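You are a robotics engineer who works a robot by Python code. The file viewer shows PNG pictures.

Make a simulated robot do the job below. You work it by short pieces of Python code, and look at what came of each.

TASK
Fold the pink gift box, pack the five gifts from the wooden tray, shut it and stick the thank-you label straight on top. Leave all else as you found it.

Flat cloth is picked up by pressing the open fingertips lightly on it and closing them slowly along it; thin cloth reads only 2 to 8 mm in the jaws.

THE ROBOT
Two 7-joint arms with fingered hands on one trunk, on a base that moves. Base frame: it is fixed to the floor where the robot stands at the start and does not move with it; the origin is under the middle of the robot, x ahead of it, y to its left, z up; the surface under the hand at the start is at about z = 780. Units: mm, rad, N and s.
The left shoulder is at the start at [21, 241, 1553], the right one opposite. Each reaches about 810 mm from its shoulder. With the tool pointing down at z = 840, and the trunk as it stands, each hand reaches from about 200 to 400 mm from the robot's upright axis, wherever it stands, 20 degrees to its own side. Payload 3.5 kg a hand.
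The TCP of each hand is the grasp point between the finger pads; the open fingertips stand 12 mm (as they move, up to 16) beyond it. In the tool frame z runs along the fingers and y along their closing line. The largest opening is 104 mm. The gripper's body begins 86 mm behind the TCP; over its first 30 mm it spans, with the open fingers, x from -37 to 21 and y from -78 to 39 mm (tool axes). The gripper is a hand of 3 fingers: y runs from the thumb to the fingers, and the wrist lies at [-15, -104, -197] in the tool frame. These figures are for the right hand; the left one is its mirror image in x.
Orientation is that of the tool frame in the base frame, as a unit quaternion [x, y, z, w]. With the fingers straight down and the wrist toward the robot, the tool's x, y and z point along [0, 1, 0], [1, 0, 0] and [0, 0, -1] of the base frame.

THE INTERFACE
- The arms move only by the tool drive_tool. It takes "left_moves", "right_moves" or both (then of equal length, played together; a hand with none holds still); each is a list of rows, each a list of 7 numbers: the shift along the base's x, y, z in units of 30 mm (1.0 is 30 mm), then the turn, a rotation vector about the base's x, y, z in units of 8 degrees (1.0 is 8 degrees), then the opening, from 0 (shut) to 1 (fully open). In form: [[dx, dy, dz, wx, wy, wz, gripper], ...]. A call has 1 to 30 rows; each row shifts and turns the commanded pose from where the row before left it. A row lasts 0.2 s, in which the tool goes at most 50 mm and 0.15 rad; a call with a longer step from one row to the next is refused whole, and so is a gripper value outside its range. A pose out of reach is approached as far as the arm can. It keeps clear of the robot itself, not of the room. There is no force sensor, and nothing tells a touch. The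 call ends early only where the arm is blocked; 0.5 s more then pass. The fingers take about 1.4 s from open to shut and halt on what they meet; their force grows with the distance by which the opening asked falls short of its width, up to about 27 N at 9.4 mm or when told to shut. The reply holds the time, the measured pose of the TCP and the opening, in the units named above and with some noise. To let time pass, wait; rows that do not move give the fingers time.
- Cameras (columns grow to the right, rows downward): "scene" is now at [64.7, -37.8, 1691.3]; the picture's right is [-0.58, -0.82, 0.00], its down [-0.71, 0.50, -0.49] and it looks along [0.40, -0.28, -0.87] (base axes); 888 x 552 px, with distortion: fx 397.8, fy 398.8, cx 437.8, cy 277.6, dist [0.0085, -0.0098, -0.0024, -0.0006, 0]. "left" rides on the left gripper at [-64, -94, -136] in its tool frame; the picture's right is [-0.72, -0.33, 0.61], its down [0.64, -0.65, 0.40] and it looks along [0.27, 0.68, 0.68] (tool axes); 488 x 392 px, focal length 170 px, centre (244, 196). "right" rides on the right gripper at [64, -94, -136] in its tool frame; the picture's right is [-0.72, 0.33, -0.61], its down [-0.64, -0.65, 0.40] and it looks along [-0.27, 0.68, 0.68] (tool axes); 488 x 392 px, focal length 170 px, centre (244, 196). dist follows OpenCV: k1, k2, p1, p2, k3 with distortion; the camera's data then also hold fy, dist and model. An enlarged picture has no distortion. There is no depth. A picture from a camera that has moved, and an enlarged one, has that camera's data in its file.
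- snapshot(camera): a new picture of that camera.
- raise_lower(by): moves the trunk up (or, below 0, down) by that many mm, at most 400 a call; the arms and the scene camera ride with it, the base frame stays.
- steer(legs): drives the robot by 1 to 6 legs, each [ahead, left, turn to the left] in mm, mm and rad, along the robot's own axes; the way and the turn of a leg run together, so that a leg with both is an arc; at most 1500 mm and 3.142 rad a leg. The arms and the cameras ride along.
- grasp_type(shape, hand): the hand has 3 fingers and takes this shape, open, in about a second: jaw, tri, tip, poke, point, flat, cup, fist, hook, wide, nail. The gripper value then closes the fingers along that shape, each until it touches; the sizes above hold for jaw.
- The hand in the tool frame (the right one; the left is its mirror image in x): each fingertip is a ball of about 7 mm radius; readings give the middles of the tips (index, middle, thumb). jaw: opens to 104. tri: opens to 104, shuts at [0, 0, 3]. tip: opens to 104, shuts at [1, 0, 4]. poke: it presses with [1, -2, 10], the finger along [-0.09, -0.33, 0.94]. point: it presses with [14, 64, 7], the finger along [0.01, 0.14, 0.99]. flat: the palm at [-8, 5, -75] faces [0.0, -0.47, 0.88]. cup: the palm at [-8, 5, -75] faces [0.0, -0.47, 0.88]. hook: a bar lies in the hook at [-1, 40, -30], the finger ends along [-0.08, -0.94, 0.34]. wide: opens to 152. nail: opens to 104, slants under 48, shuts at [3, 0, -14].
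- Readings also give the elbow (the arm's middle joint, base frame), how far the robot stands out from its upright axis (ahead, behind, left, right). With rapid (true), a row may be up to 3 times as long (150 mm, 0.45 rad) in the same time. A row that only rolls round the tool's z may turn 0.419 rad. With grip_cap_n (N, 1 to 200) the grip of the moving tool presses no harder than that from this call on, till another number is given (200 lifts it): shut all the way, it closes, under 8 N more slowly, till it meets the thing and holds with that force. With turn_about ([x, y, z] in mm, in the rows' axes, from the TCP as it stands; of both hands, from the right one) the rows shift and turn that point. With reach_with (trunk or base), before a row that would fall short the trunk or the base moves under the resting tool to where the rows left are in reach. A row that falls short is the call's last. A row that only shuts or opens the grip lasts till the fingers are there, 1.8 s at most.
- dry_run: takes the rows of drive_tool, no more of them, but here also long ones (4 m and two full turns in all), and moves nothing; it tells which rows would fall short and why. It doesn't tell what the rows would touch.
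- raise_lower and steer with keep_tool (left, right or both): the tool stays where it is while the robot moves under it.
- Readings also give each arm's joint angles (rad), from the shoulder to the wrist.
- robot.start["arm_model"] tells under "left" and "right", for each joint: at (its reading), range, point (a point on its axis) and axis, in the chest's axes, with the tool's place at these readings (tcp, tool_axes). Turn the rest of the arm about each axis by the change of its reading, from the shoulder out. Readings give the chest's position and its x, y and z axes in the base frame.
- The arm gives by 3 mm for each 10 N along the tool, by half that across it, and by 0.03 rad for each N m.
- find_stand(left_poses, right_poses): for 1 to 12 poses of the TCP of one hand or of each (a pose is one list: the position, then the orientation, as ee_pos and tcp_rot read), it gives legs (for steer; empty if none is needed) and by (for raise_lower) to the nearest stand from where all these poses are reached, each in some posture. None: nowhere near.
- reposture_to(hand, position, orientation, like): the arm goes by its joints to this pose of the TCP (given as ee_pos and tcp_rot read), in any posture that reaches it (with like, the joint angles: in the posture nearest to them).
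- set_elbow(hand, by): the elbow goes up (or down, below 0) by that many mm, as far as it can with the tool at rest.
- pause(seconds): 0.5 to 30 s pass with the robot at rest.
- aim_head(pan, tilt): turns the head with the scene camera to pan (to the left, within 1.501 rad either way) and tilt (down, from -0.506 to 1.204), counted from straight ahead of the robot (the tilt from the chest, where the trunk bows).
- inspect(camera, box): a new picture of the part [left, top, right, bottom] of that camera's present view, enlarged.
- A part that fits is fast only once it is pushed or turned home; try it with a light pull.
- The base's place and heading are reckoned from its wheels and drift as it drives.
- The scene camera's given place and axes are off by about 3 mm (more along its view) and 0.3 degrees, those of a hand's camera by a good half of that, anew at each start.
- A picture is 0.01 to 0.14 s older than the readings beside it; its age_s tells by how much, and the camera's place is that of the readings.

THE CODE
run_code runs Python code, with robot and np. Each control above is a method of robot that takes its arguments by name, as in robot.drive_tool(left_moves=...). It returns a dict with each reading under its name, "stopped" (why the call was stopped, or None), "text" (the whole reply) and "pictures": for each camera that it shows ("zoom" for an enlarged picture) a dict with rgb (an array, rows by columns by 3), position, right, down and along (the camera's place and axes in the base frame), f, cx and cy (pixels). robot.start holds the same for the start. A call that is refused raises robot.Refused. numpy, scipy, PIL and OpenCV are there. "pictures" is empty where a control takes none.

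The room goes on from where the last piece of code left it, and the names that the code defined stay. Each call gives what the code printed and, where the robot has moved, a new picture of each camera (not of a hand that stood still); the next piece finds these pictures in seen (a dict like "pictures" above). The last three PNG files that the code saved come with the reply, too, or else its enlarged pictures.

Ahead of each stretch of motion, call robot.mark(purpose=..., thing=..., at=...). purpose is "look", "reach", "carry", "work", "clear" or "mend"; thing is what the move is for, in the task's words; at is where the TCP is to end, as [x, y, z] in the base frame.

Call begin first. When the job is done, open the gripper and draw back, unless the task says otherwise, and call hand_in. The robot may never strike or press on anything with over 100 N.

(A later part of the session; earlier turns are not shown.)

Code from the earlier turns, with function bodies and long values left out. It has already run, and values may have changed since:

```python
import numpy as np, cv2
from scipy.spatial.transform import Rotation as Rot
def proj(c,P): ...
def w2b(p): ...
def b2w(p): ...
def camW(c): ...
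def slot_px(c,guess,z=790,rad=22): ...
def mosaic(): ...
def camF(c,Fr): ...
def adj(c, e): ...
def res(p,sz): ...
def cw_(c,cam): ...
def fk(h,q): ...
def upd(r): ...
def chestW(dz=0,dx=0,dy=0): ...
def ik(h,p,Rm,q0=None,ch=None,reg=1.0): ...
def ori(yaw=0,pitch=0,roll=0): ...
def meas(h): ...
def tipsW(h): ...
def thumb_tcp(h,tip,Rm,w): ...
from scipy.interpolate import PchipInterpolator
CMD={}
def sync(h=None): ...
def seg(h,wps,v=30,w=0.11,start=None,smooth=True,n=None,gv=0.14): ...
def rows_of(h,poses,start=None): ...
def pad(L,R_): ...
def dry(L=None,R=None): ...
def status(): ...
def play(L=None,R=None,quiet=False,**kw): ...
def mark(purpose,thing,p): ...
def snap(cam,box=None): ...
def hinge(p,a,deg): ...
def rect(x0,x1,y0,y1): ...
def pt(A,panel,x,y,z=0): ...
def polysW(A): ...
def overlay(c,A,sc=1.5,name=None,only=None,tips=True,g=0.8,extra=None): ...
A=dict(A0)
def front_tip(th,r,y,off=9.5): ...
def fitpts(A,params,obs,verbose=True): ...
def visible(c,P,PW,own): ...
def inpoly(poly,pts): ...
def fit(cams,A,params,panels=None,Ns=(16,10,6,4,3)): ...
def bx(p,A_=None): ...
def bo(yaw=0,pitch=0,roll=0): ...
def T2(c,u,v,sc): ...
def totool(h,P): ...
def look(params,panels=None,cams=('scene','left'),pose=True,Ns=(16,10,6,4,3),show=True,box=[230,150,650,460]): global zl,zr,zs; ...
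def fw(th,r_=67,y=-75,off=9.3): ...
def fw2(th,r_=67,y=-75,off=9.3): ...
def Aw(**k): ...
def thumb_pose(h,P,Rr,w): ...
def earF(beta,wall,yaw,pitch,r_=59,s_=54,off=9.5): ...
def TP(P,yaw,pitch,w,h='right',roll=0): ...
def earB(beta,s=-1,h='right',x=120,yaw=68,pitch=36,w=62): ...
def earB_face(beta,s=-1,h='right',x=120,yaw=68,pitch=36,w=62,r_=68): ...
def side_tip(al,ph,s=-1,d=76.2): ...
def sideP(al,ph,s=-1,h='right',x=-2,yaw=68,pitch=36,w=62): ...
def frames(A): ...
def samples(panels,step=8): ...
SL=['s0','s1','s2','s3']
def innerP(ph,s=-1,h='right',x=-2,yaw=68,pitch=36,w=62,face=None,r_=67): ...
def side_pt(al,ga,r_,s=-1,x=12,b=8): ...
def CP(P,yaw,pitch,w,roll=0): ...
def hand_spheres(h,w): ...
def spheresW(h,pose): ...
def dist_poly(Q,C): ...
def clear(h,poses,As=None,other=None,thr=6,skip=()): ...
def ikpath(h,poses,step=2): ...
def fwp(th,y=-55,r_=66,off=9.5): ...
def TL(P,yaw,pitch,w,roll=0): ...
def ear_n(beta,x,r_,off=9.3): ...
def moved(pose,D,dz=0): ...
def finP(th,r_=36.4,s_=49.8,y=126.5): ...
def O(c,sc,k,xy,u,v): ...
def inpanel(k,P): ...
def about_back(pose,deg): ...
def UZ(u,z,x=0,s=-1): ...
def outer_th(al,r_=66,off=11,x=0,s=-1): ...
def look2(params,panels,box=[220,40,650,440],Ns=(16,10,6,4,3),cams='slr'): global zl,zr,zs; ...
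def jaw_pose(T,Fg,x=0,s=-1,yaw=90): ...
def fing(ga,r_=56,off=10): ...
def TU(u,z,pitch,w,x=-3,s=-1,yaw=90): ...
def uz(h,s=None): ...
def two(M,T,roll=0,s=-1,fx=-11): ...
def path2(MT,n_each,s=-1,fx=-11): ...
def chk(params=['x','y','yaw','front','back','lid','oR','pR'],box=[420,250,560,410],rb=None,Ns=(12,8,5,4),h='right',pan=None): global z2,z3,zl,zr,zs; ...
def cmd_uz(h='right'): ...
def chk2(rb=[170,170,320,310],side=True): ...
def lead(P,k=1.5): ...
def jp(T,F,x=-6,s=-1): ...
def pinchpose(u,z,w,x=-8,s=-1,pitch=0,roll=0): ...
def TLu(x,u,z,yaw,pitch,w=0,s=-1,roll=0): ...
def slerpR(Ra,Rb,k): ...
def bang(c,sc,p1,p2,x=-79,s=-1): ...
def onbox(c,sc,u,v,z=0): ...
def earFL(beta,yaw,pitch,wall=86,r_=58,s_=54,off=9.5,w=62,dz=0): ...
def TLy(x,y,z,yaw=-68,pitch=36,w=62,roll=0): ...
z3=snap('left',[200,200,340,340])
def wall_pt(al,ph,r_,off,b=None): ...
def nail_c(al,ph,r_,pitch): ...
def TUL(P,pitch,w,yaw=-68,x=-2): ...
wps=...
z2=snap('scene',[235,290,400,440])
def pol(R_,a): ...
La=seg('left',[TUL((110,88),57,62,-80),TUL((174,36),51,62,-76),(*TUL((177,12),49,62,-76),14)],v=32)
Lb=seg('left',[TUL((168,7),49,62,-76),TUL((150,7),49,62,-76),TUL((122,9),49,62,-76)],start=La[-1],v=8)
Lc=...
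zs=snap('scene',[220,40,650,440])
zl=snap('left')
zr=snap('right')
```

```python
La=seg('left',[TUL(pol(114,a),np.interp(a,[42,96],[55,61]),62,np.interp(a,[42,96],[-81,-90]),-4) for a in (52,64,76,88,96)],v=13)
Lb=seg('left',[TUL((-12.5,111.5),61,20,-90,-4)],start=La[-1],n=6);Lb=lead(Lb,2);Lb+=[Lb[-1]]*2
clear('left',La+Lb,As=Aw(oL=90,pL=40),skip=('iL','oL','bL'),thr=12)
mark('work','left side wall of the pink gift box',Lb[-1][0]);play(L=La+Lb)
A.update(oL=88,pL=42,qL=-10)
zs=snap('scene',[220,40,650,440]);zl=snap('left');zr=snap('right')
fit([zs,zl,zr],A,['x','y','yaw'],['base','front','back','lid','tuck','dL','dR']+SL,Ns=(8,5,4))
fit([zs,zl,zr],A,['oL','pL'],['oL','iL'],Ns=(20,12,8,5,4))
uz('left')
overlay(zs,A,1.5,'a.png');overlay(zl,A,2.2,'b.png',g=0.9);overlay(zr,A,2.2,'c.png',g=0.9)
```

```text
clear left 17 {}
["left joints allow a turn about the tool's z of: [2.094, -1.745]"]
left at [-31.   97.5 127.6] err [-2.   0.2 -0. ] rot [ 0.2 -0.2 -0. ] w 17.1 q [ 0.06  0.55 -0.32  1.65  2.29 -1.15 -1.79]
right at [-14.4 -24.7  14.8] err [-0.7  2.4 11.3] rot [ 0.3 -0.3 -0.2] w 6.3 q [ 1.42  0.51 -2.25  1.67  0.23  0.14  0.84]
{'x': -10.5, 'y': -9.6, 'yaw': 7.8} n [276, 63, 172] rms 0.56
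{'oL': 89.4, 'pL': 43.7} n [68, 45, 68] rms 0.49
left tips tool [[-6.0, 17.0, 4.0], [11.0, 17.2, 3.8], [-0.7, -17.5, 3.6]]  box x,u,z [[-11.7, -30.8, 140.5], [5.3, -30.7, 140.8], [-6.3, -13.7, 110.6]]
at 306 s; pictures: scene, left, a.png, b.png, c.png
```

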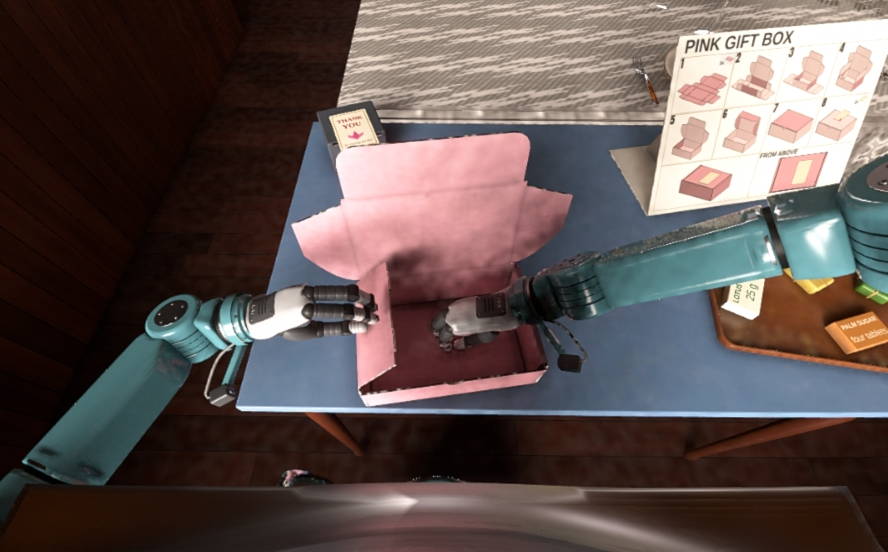

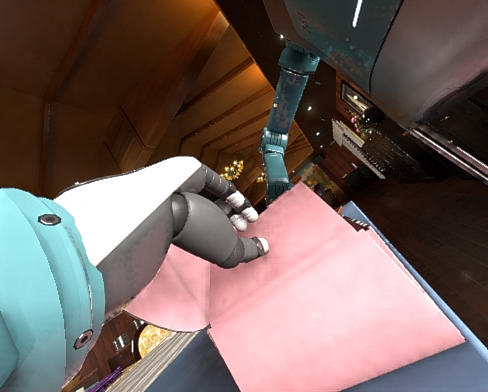

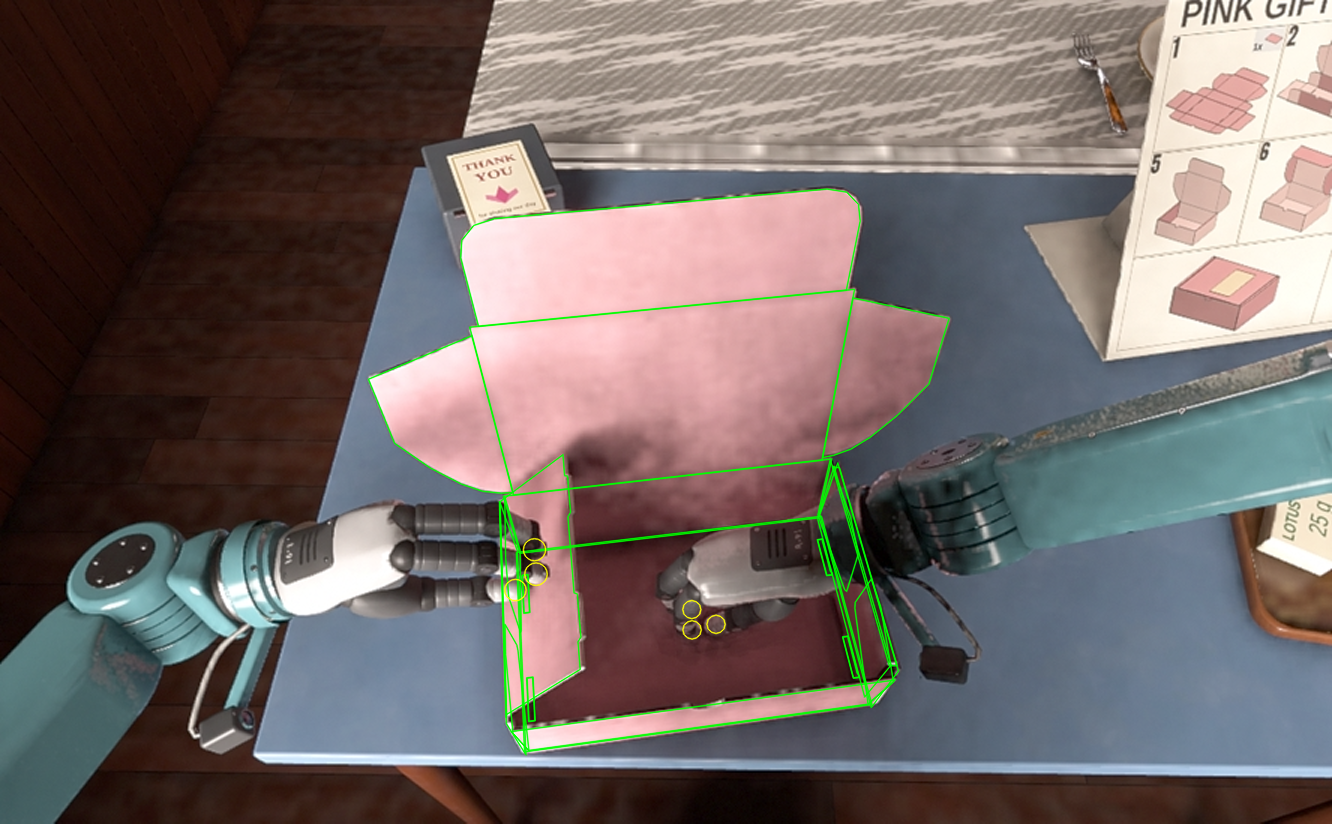

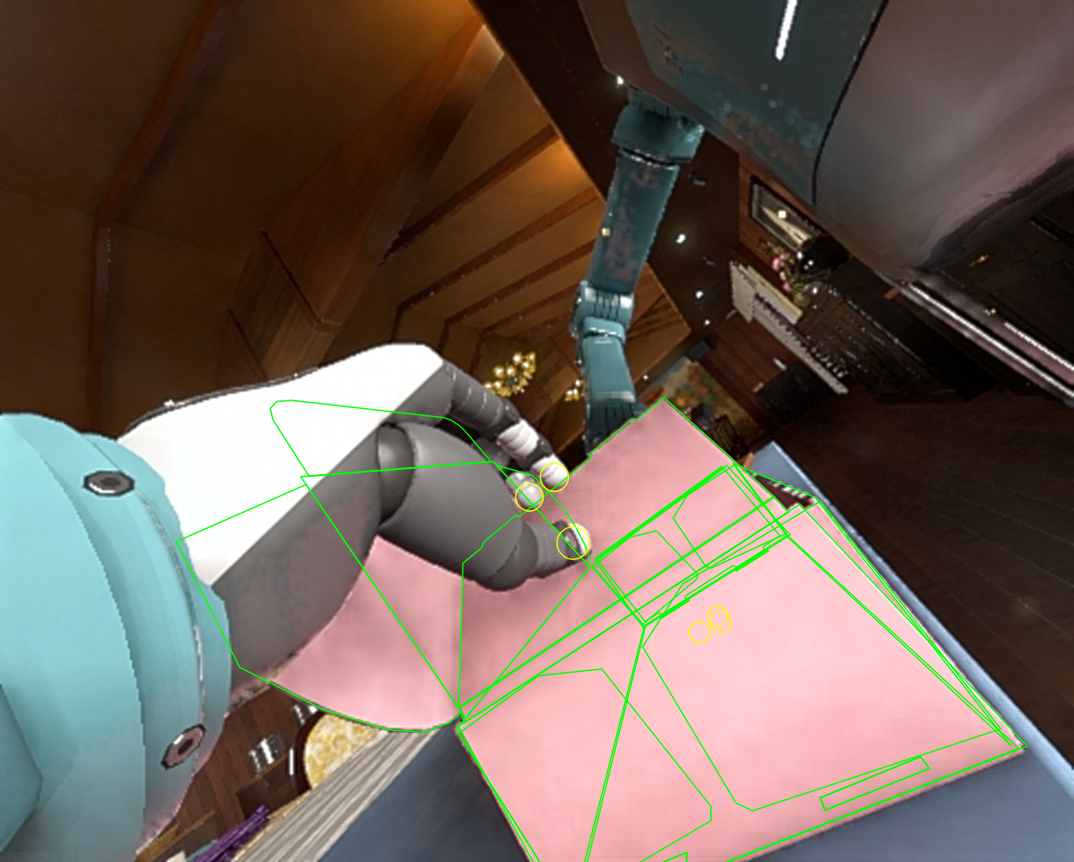

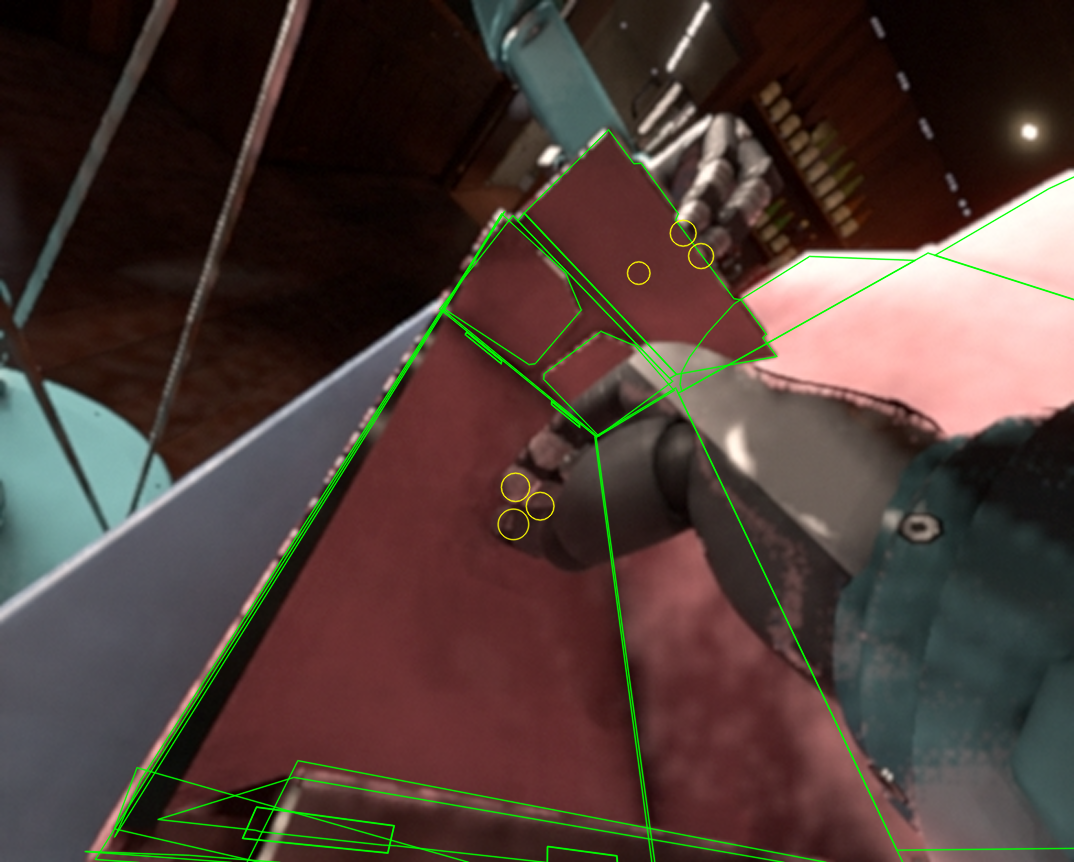

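```python
def jl(T,F,x=-6): return jaw_pose(T,F,x,1)
def pathJ(K,n_each,x=-6,s=1):
    K=np.array([[*t,*f] for t,f in K],float);ts=np.r_[0,np.cumsum(n_each)]
    Q=PchipInterpolator(ts,K)(np.arange(1,ts[-1]+1));return [jaw_pose(q[:2],q[2:],x,s) for q in Q]
K=[((-12.5,111.5),(-29.2,141.7)),((-11,103),(-42,122)),((10,94),(-48,109)),((18,72),(-49,95)),((15,61),(-45,78))]
La=pathJ(K,[4,5,4,4],x=-5);print([round(p[2]*104) for p in La])
clear('left',La,skip=('iL','oL','bL'),thr=15)
clear('right',[meas('right')+(0.04,)]*4,As=[Aw(pL=p) for p in (70,90,110,130)],other=La[-1:],thr=25,skip=('base',))
La=lead(La,2);La+=[La[-1]]
mark('work','left side wall of the pink gift box',La[-1][0]);play(L=La)
A.update(oL=87,pL=110,qL=-25)
def chkL(box=[320,250,460,420],rb=[120,110,350,330],params=['oL','pL']):
    global zs,zl,zr,z2,z3
    zs=snap('scene',[220,40,650,440]);zl=snap('left');zr=snap('right');z2=snap('scene',box);z3=snap('left',rb)
    fit([zs,zl,zr],A,['x','y','yaw','front','back','lid'],['base','front','back','lid','tuck','dL','dR','oR']+SL,Ns=(8,5,4))
    if params: fit([zs,zl,zr,z2],A,params,['oL','iL'],Ns=(14,10,6,4))
    uz('left')
    overlay(z2,A,1.5,'a.png',g=0.7);overlay(z3,None,2.2,'b.png',g=0.9);overlay(zr,A,2.2,'c.png',g=0.7)
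chkL()
```

```text
[19, 20, 21, 22, 25, 30, 36, 41, 45, 49, 52, 55, 56, 56, 54, 52, 48]
clear left 17 {'eFL': (5.1, 'thumb', 16), 'eBL': (12.7, 'thumb', 16)}
clear right 4 {'bR': (23.6, 'flange', 0), 'iR': (23.0, 'flange', 0), 'table': (2.9, 'thumb', 3)}
Traceback (most recent call last):
  File "code113", line 10, in <module>
    mark('work','left side wall of the pink gift box',La[-1][0]);play(L=La)
                                                                 ~~~~^^^^^^
  File "code16", line 49, in play
    r=upd(robot.drive_tool(**a,**kw))
          ~~~~~~~~~~~~~~~~^^^^^^^^^^
Refused: row 1 steps farther than a row can; nothing moved
at 306 s; pictures: scene
```

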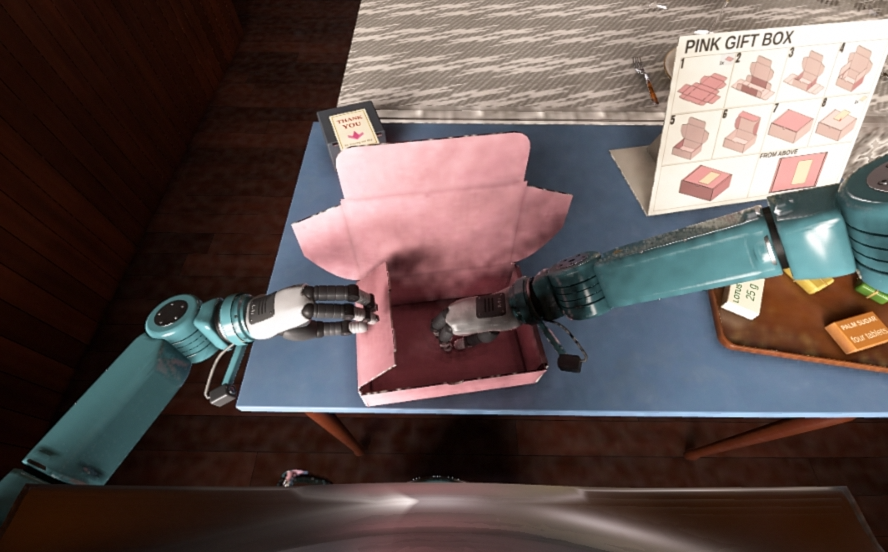

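```python
La=pathJ(K,[6,4,4,4],x=-5)
print([round(np.degrees(Rot.from_matrix(b[1]@a[1].T).magnitude()),1) for a,b in zip([CMD['left']]+La,La)])
La=lead(La,2);La+=[La[-1]]
mark('work','left side wall of the pink gift box',La[-1][0]);play(L=La)
A.update(oL=87,pL=110,qL=-25)
def chkL(box=[320,250,460,420],rb=[120,110,350,330],params=['oL','pL']):
    global zs,zl,zr,z2,z3
    zs=snap('scene',[220,40,650,440]);zl=snap('left');zr=snap('right');z2=snap('scene',box);z3=snap('left',rb)
    fit([zs,zl,zr],A,['x','y','yaw','front','back','lid'],['base','front','back','lid','tuck','dL','dR','oR']+SL,Ns=(8,5,4))
    if params: fit([zs,zl,zr,z2],A,params,['oL','iL'],Ns=(14,10,6,4))
    uz('left')
    overlay(z2,A,1.5,'a.png',g=0.7);overlay(z3,None,2.2,'b.png',g=0.9);overlay(zr,A,2.2,'c.png',g=0.7)
chkL()
```

```text
[np.float64(5.5), np.float64(5.4), np.float64(5.2), np.float64(4.8), np.float64(4.5), np.float64(4.1), np.float64(5.4), np.float64(5.7), np.float64(3.9), np.float64(1.9), np.float64(0.3), np.float64(1.7), np.float64(1.7), np.float64(0.7), np.float64(0.2), np.float64(0.5), np.float64(0.9), np.float64(1.5)]
["left joints allow a turn about the tool's z of: [4.189, -1.92]"]
left at [-31.5 100.6  71.5] err [-0.6 -1.5  0.1] rot [-0.1 -0.2  0. ] w 44.5 q [ 0.38  0.8  -0.76  1.98  1.41 -0.87 -0.86]
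right at [-14.3 -24.8  14.6] err [-0.6  2.4 11.1] rot [ 0.3 -0.3 -0.2] w 6.6 q [ 1.42  0.51 -2.25  1.67  0.23  0.14  0.84]
{'x': -12.0, 'y': -9.6, 'yaw': 8.0, 'front': 85.9, 'back': 82.4, 'lid': 0.3} n [318, 147, 154] rms 0.56
{'oL': 89.5, 'pL': 101.0} n [59, 78, 33, 42] rms 0.9
left tips tool [[-6.5, 29.7, 3.8], [10.8, 30.2, 4.2], [0.1, -29.2, 2.7]]  box x,u,z [[-10.5, -45.7, 76.0], [6.8, -46.4, 75.8], [-3.8, 11.2, 60.9]]
at 311 s; pictures: scene, left, a.png, b.png, c.png
```

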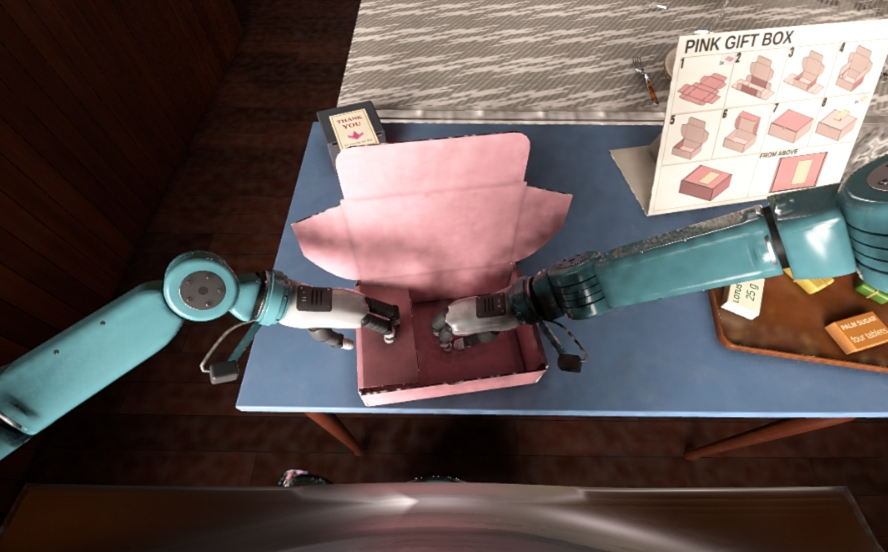

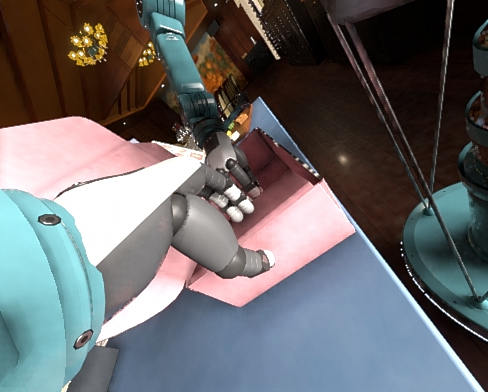

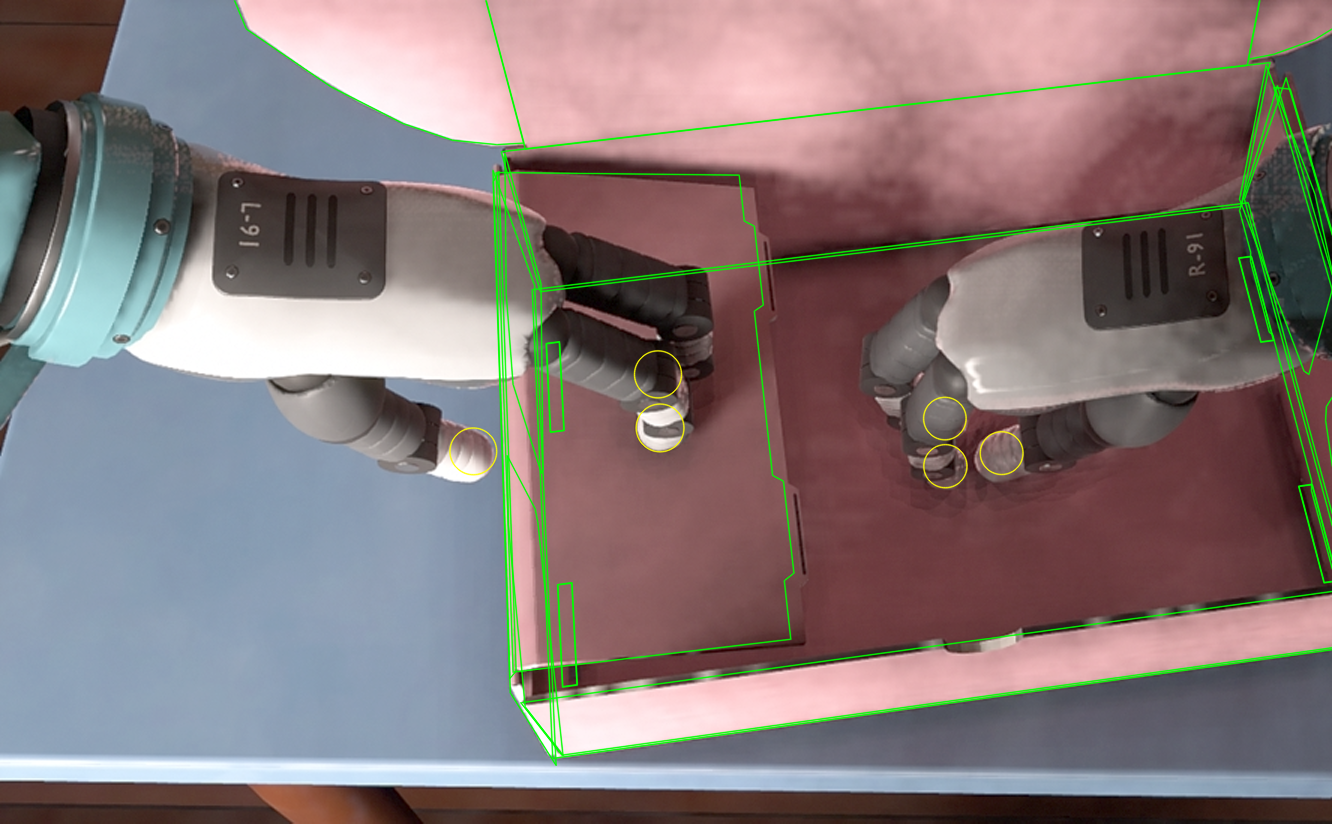

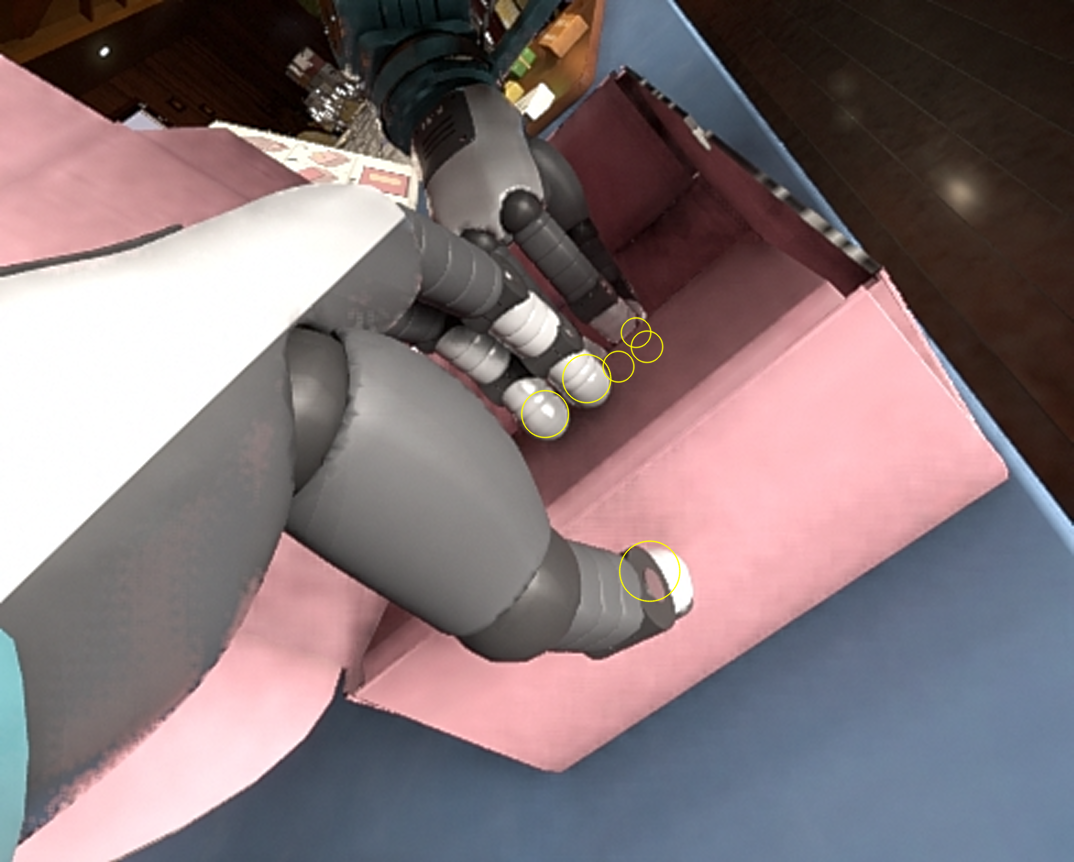

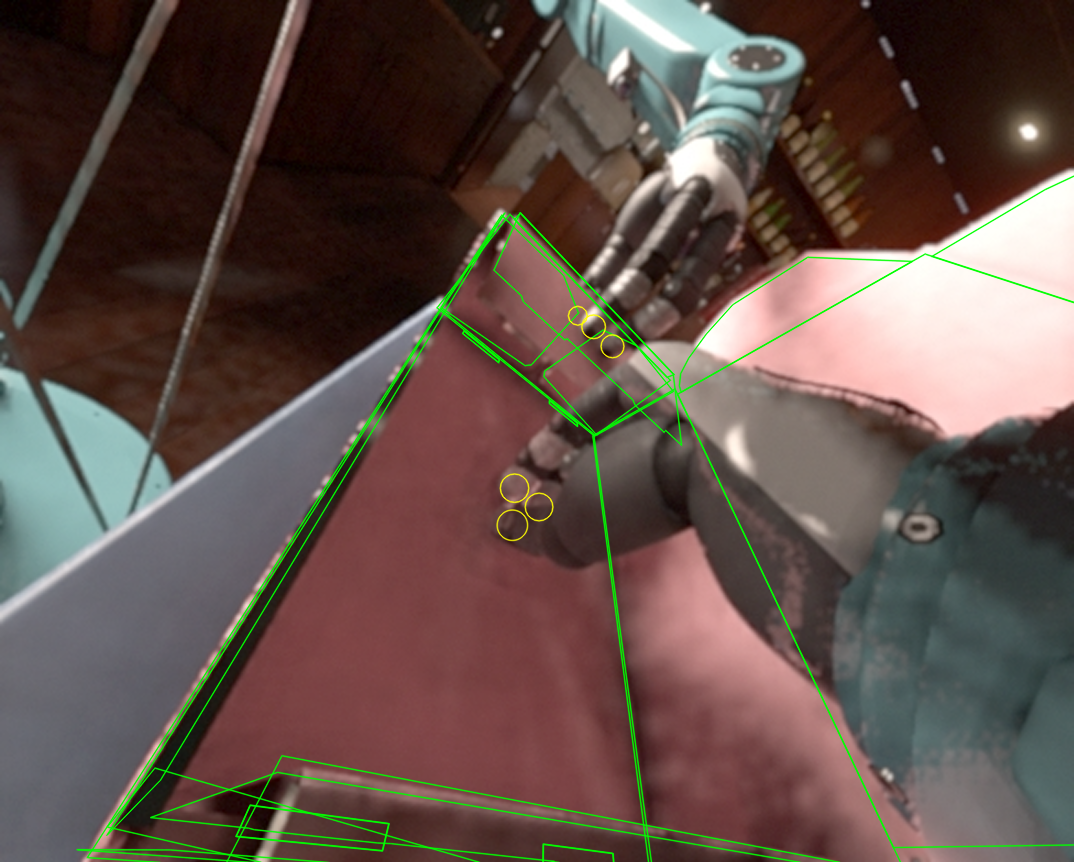

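```python
A.update(x=-11,front=85,back=83.8,lid=-1.5)
K=[((15,61),(-45,78)),((13,52),(-41.5,57)),((12,42),(-31.5,43)),((10.5,36),(-21,36))]
La=pathJ(K,[4,4,3],x=-5)
La+=seg('left',[pinchpose(-3.3,31,6,x=-5,s=1,roll=4),pinchpose(-2.8,28,0,x=-5,s=1,roll=8)],start=La[-1],n=4)
La=lead(La,1);La+=[La[-1]]*4
mark('work','left side wall of the pink gift box',La[-1][0]);play(L=La,grip_cap_n=200)
A.update(oL=90,pL=178,qL=-20)
chkL(params=None)
z4=snap('scene',[345,360,395,410]);overlay(z4,None,1.4,'a.png',g=0.5,tips=False)
q=proj(zr,bx([-43,119,0]));z8=snap('right',[q[0]-25,q[1]-50,q[0]+55,q[1]+25]);overlay(z8,None,2,'c.png',g=0.5,tips=False)
```

```text
["left joints allow a turn about the tool's z of: [4.014, -1.745]"]
left at [-33.2 109.3  38.9] err [ 0.1 -4.4 10.9] rot [-0.8 -0.4  0.2] w 22.9 q [ 0.41  0.75 -0.89  2.06  0.92 -0.98 -0.57]
right at [-14.2 -24.5  16. ] err [-0.6  2.6 12.5] rot [ 0.4 -0.4 -0.1] w 3.5 q [ 1.42  0.51 -2.25  1.67  0.23  0.14  0.84]
{'x': -12.3, 'y': -9.3, 'yaw': 7.7, 'front': 85.8, 'back': 82.8, 'lid': 0.5} n [326, 158, 191] rms 0.52
left tips tool [[-7.4, 16.4, 2.7], [10.0, 17.1, 1.4], [0.7, -12.7, 1.2]]  box x,u,z [[-11.6, -24.1, 35.4], [5.5, -24.6, 39.2], [-4.0, 5.1, 37.6]]
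at 315 s; pictures: scene, left, b.png, a.png, c.png
```

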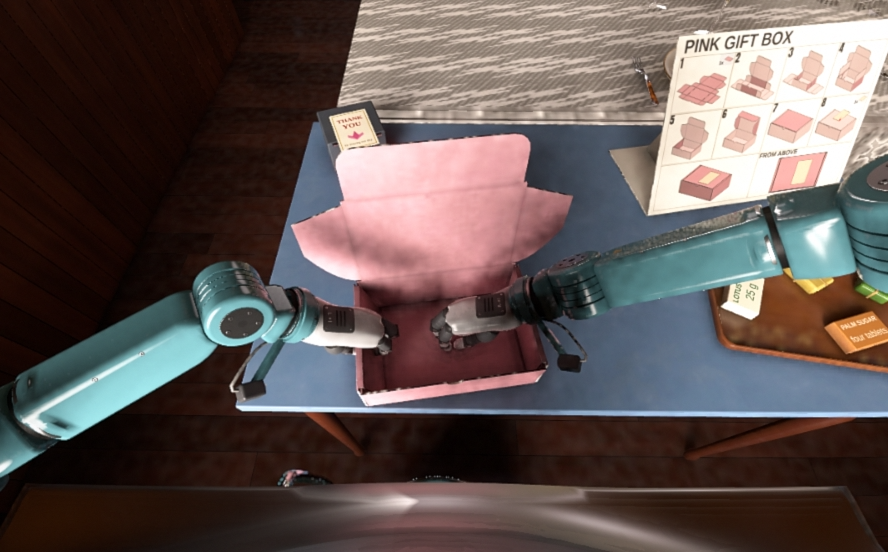

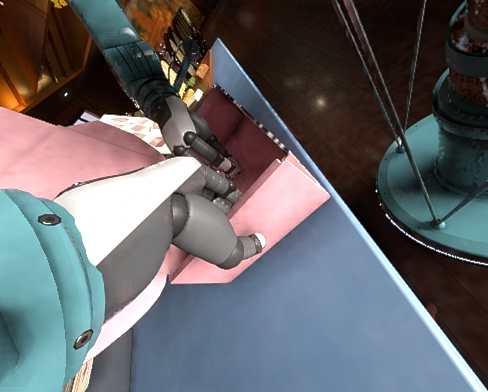

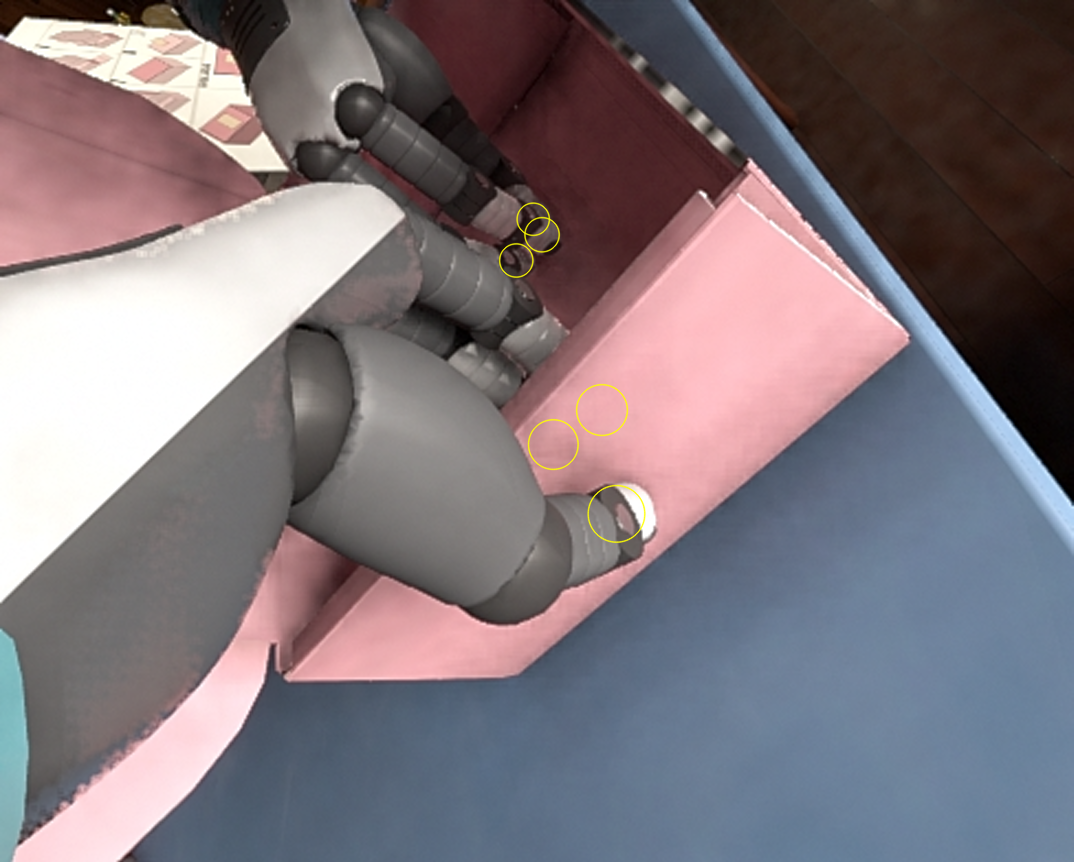

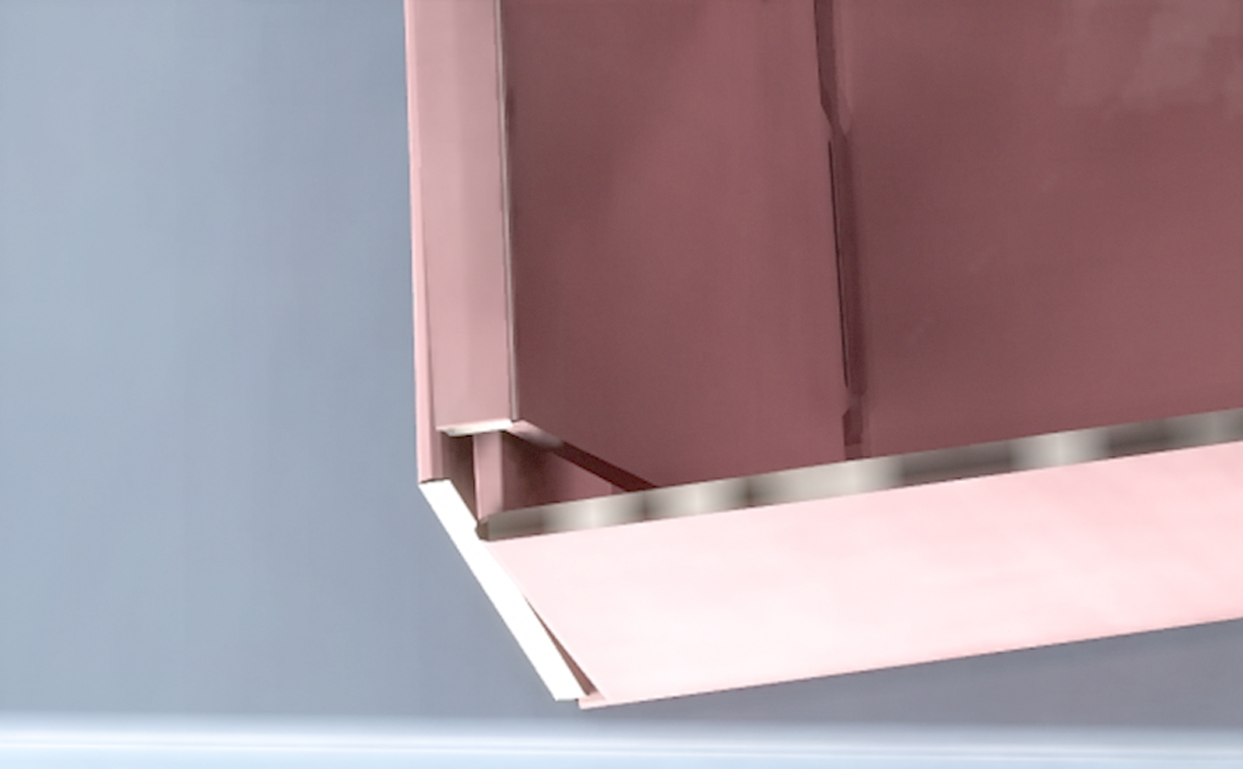

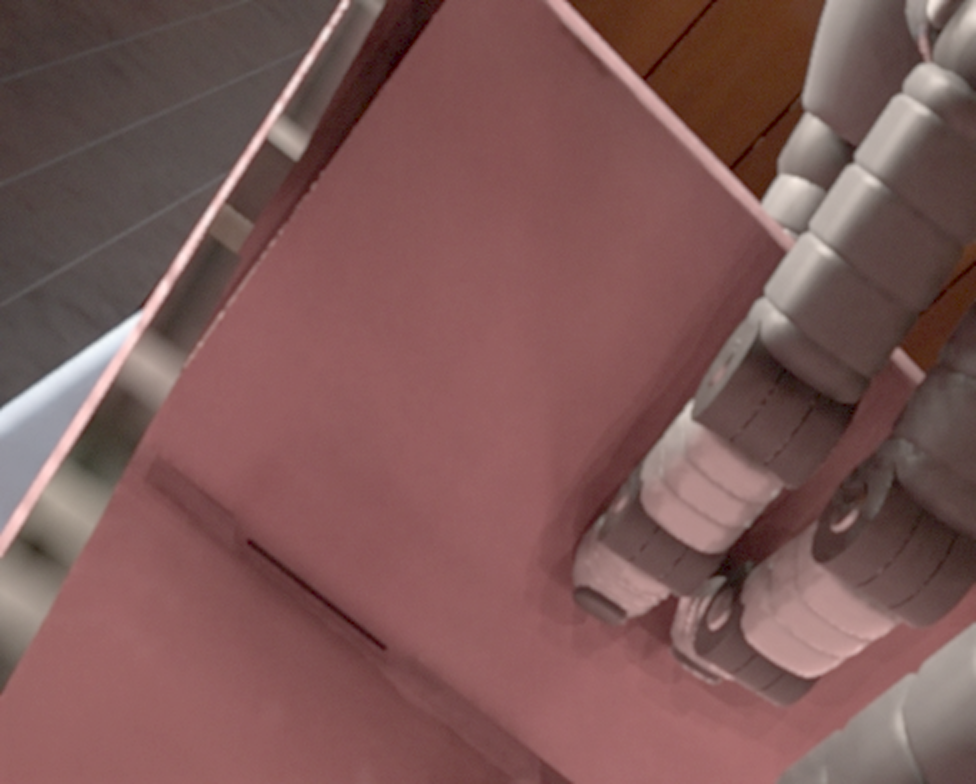

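```python
status()
print(A)
```

```text
left at [-33.2 109.3  38.9] err [ 0.1 -4.4 10.9] rot [-0.8 -0.4  0.2] w 22.9 q [ 0.41  0.75 -0.89  2.06  0.92 -0.98 -0.57]
right at [-14.2 -24.5  16. ] err [-0.6  2.6 12.5] rot [ 0.4 -0.4 -0.1] w 3.5 q [ 1.42  0.51 -2.25  1.67  0.23  0.14  0.84]
{'front': 85.8254137841106, 'back': 82.75221952223552, 'eFL': 87.00453345277622, 'eFR': 84.28122843102733, 'eBL': 89.33065849323128, 'eBR': 87.40699692111073, 'oL': 90, 'oR': 89, 'bL': 0, 'bR': 19.36873778861334, 'iL': 0, 'iR': -2.957024086253866, 'lid': 0.48632556512039815, 'dL': 1.392876517829346, 'dR': -0.05586191769093537, 'tuck': 2.216686851622612, 'x': -12.315978499542886, 'y': -9.329818347297648, 'yaw': 7.720417716802899, 'z': 0, 'pitch': 0, 'roll': 0, 'pL': 178, 'qL': -20, 'qR': -20, 'pR': 180}
at 315 s; pictures: none, as the robot has not moved
```

```python
zs=snap('scene',[220,40,650,440]);zl=snap('left');zr=snap('right');z2=snap('scene',[320,250,460,420]);z3=snap('left',[120,110,350,330])
uz('left');uz('right')
overlay(z2,None,1.5,'a.png',g=0.7);overlay(z3,None,2.2,'b.png',g=0.9);overlay(zr,None,2.2,'c.png',g=0.7)
```

```text
left tips tool [[-7.4, 16.4, 2.7], [10.0, 17.1, 1.4], [0.7, -12.7, 1.2]]  box x,u,z [[-11.6, -24.1, 35.4], [5.5, -24.6, 39.2], [-4.0, 5.1, 37.6]]
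right tips tool [[6.2, 9.0, 4.1], [-10.3, 9.6, 4.0], [0.6, -9.4, 3.2]]  box x,u,z [[-8.4, -123.9, 14.4], [8.0, -121.6, 14.8], [-5.9, -105.2, 10.4]]
at 315 s; pictures: a.png, b.png, c.png
```

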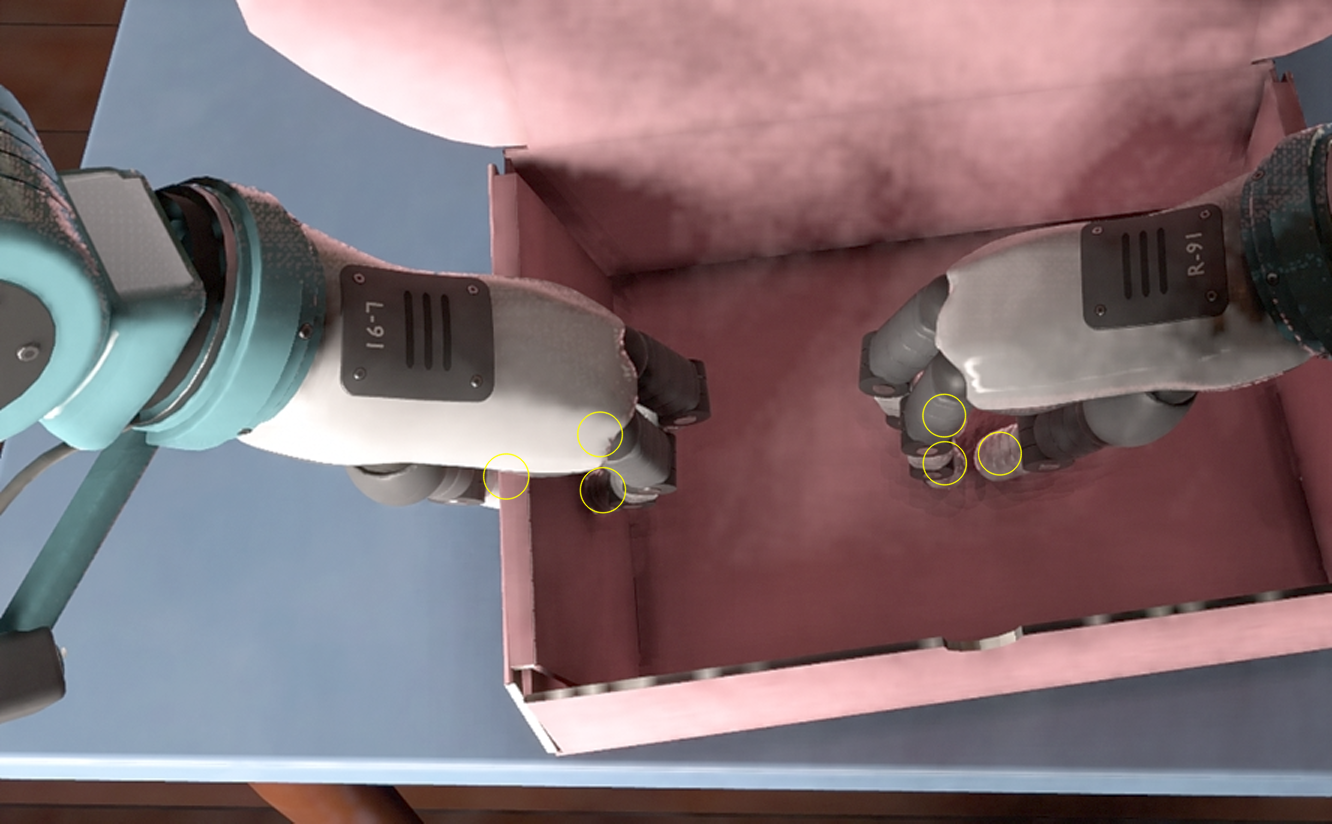

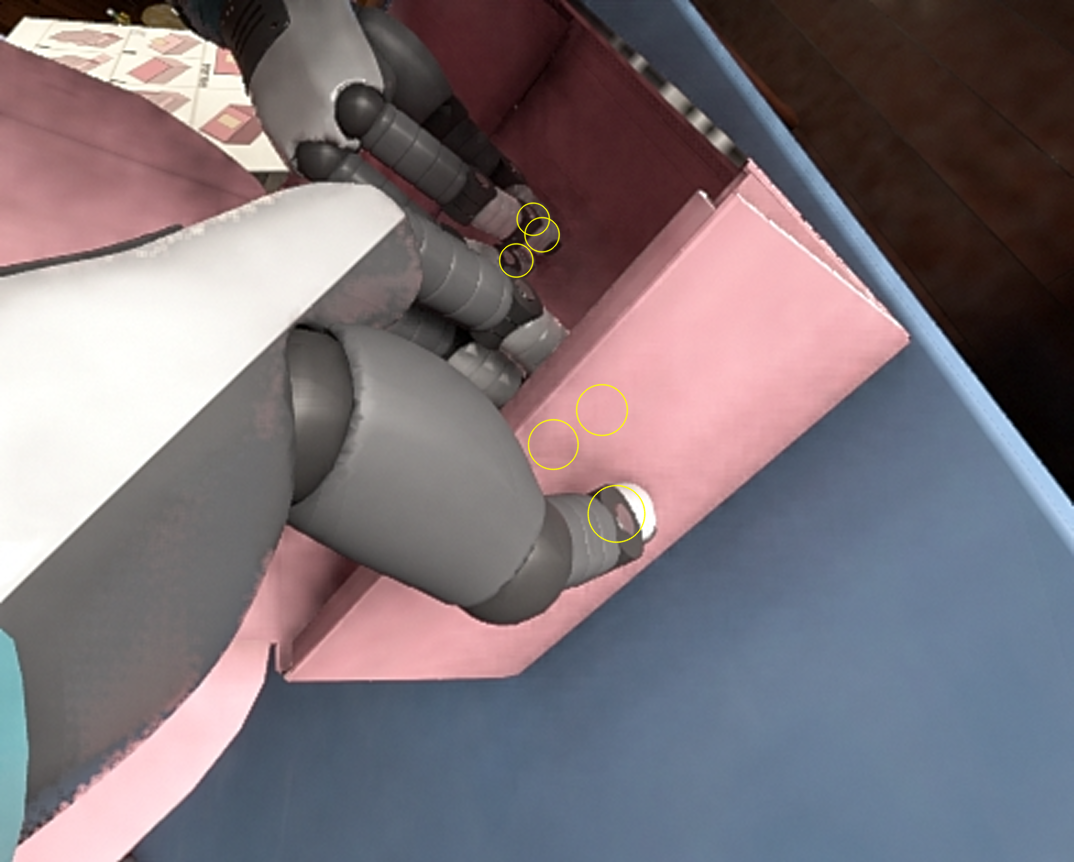

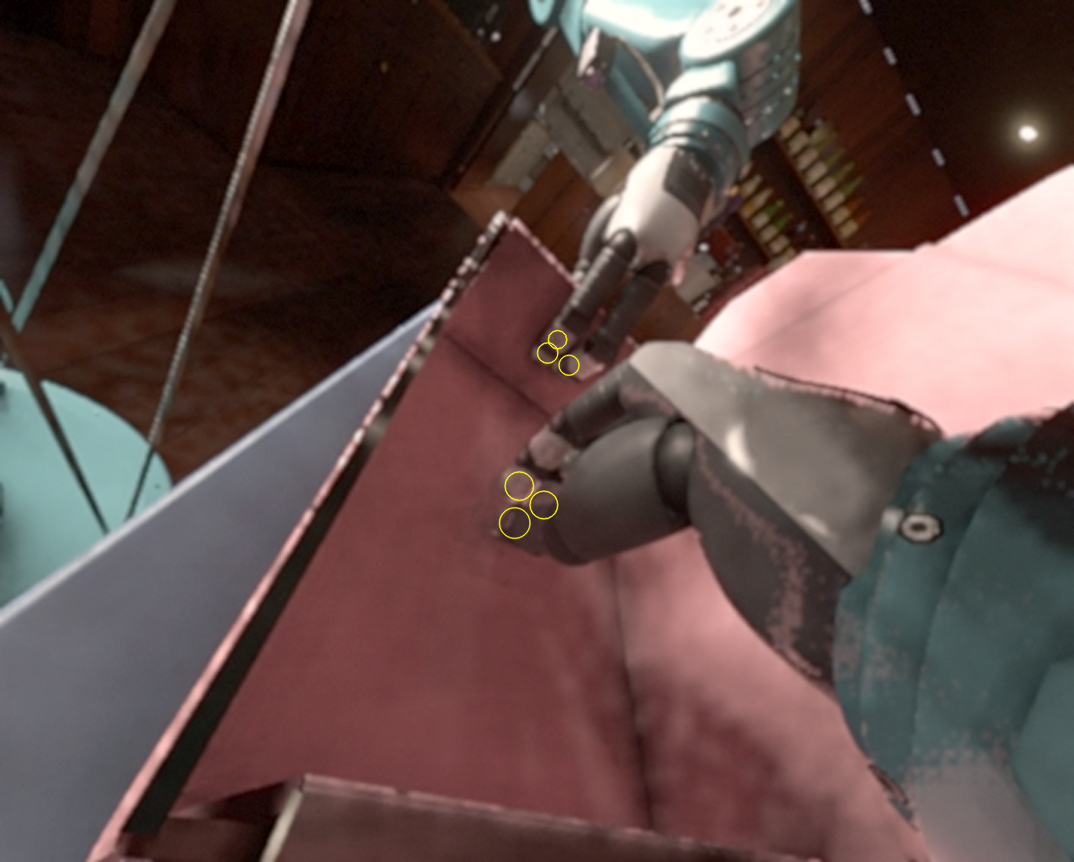

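```python
tg=pinchpose(-3.5,43,0,x=-5,s=1,roll=8)
mark('work','left inner wall of the gift box',tg[0])
L=seg('left',[tg],v=4)+[tg]*2
play(L,None)
uz('left')
zs=snap('scene',[220,40,650,440]);zl=snap('left');zr=snap('right');z2=snap('scene',[340,280,440,400]);z3=snap('right',[170,110,310,230])
overlay(z2,None,1.5,'a.png',g=0.6);overlay(z3,None,2.2,'b.png',g=0.6);overlay(zl,None,2.2,'c.png',g=0.9)
```

```text
["left joints allow a turn about the tool's z of: [4.014, -1.745]"]
left at [-32.3 113.9  40.5] err [ 1.7  0.5 -2.5] rot [ 0.3 -0.1  0.2] w 11.2 q [ 0.42  0.76 -0.89  2.07  0.92 -1.   -0.56]
right at [-13.4 -25.4  15.9] err [ 0.2  1.7 12.4] rot [ 0.3 -0.2 -0.1] w 4.5 q [ 1.42  0.51 -2.25  1.68  0.23  0.14  0.84]
left tips tool [[-10.0, 9.8, 3.0], [10.0, 10.6, 1.0], [-1.8, -7.6, 0.6]]  box x,u,z [[-12.7, -13.1, 36.1], [6.8, -13.8, 40.9], [-5.0, 4.3, 39.7]]
at 317 s; pictures: scene, left, a.png, b.png, c.png
```

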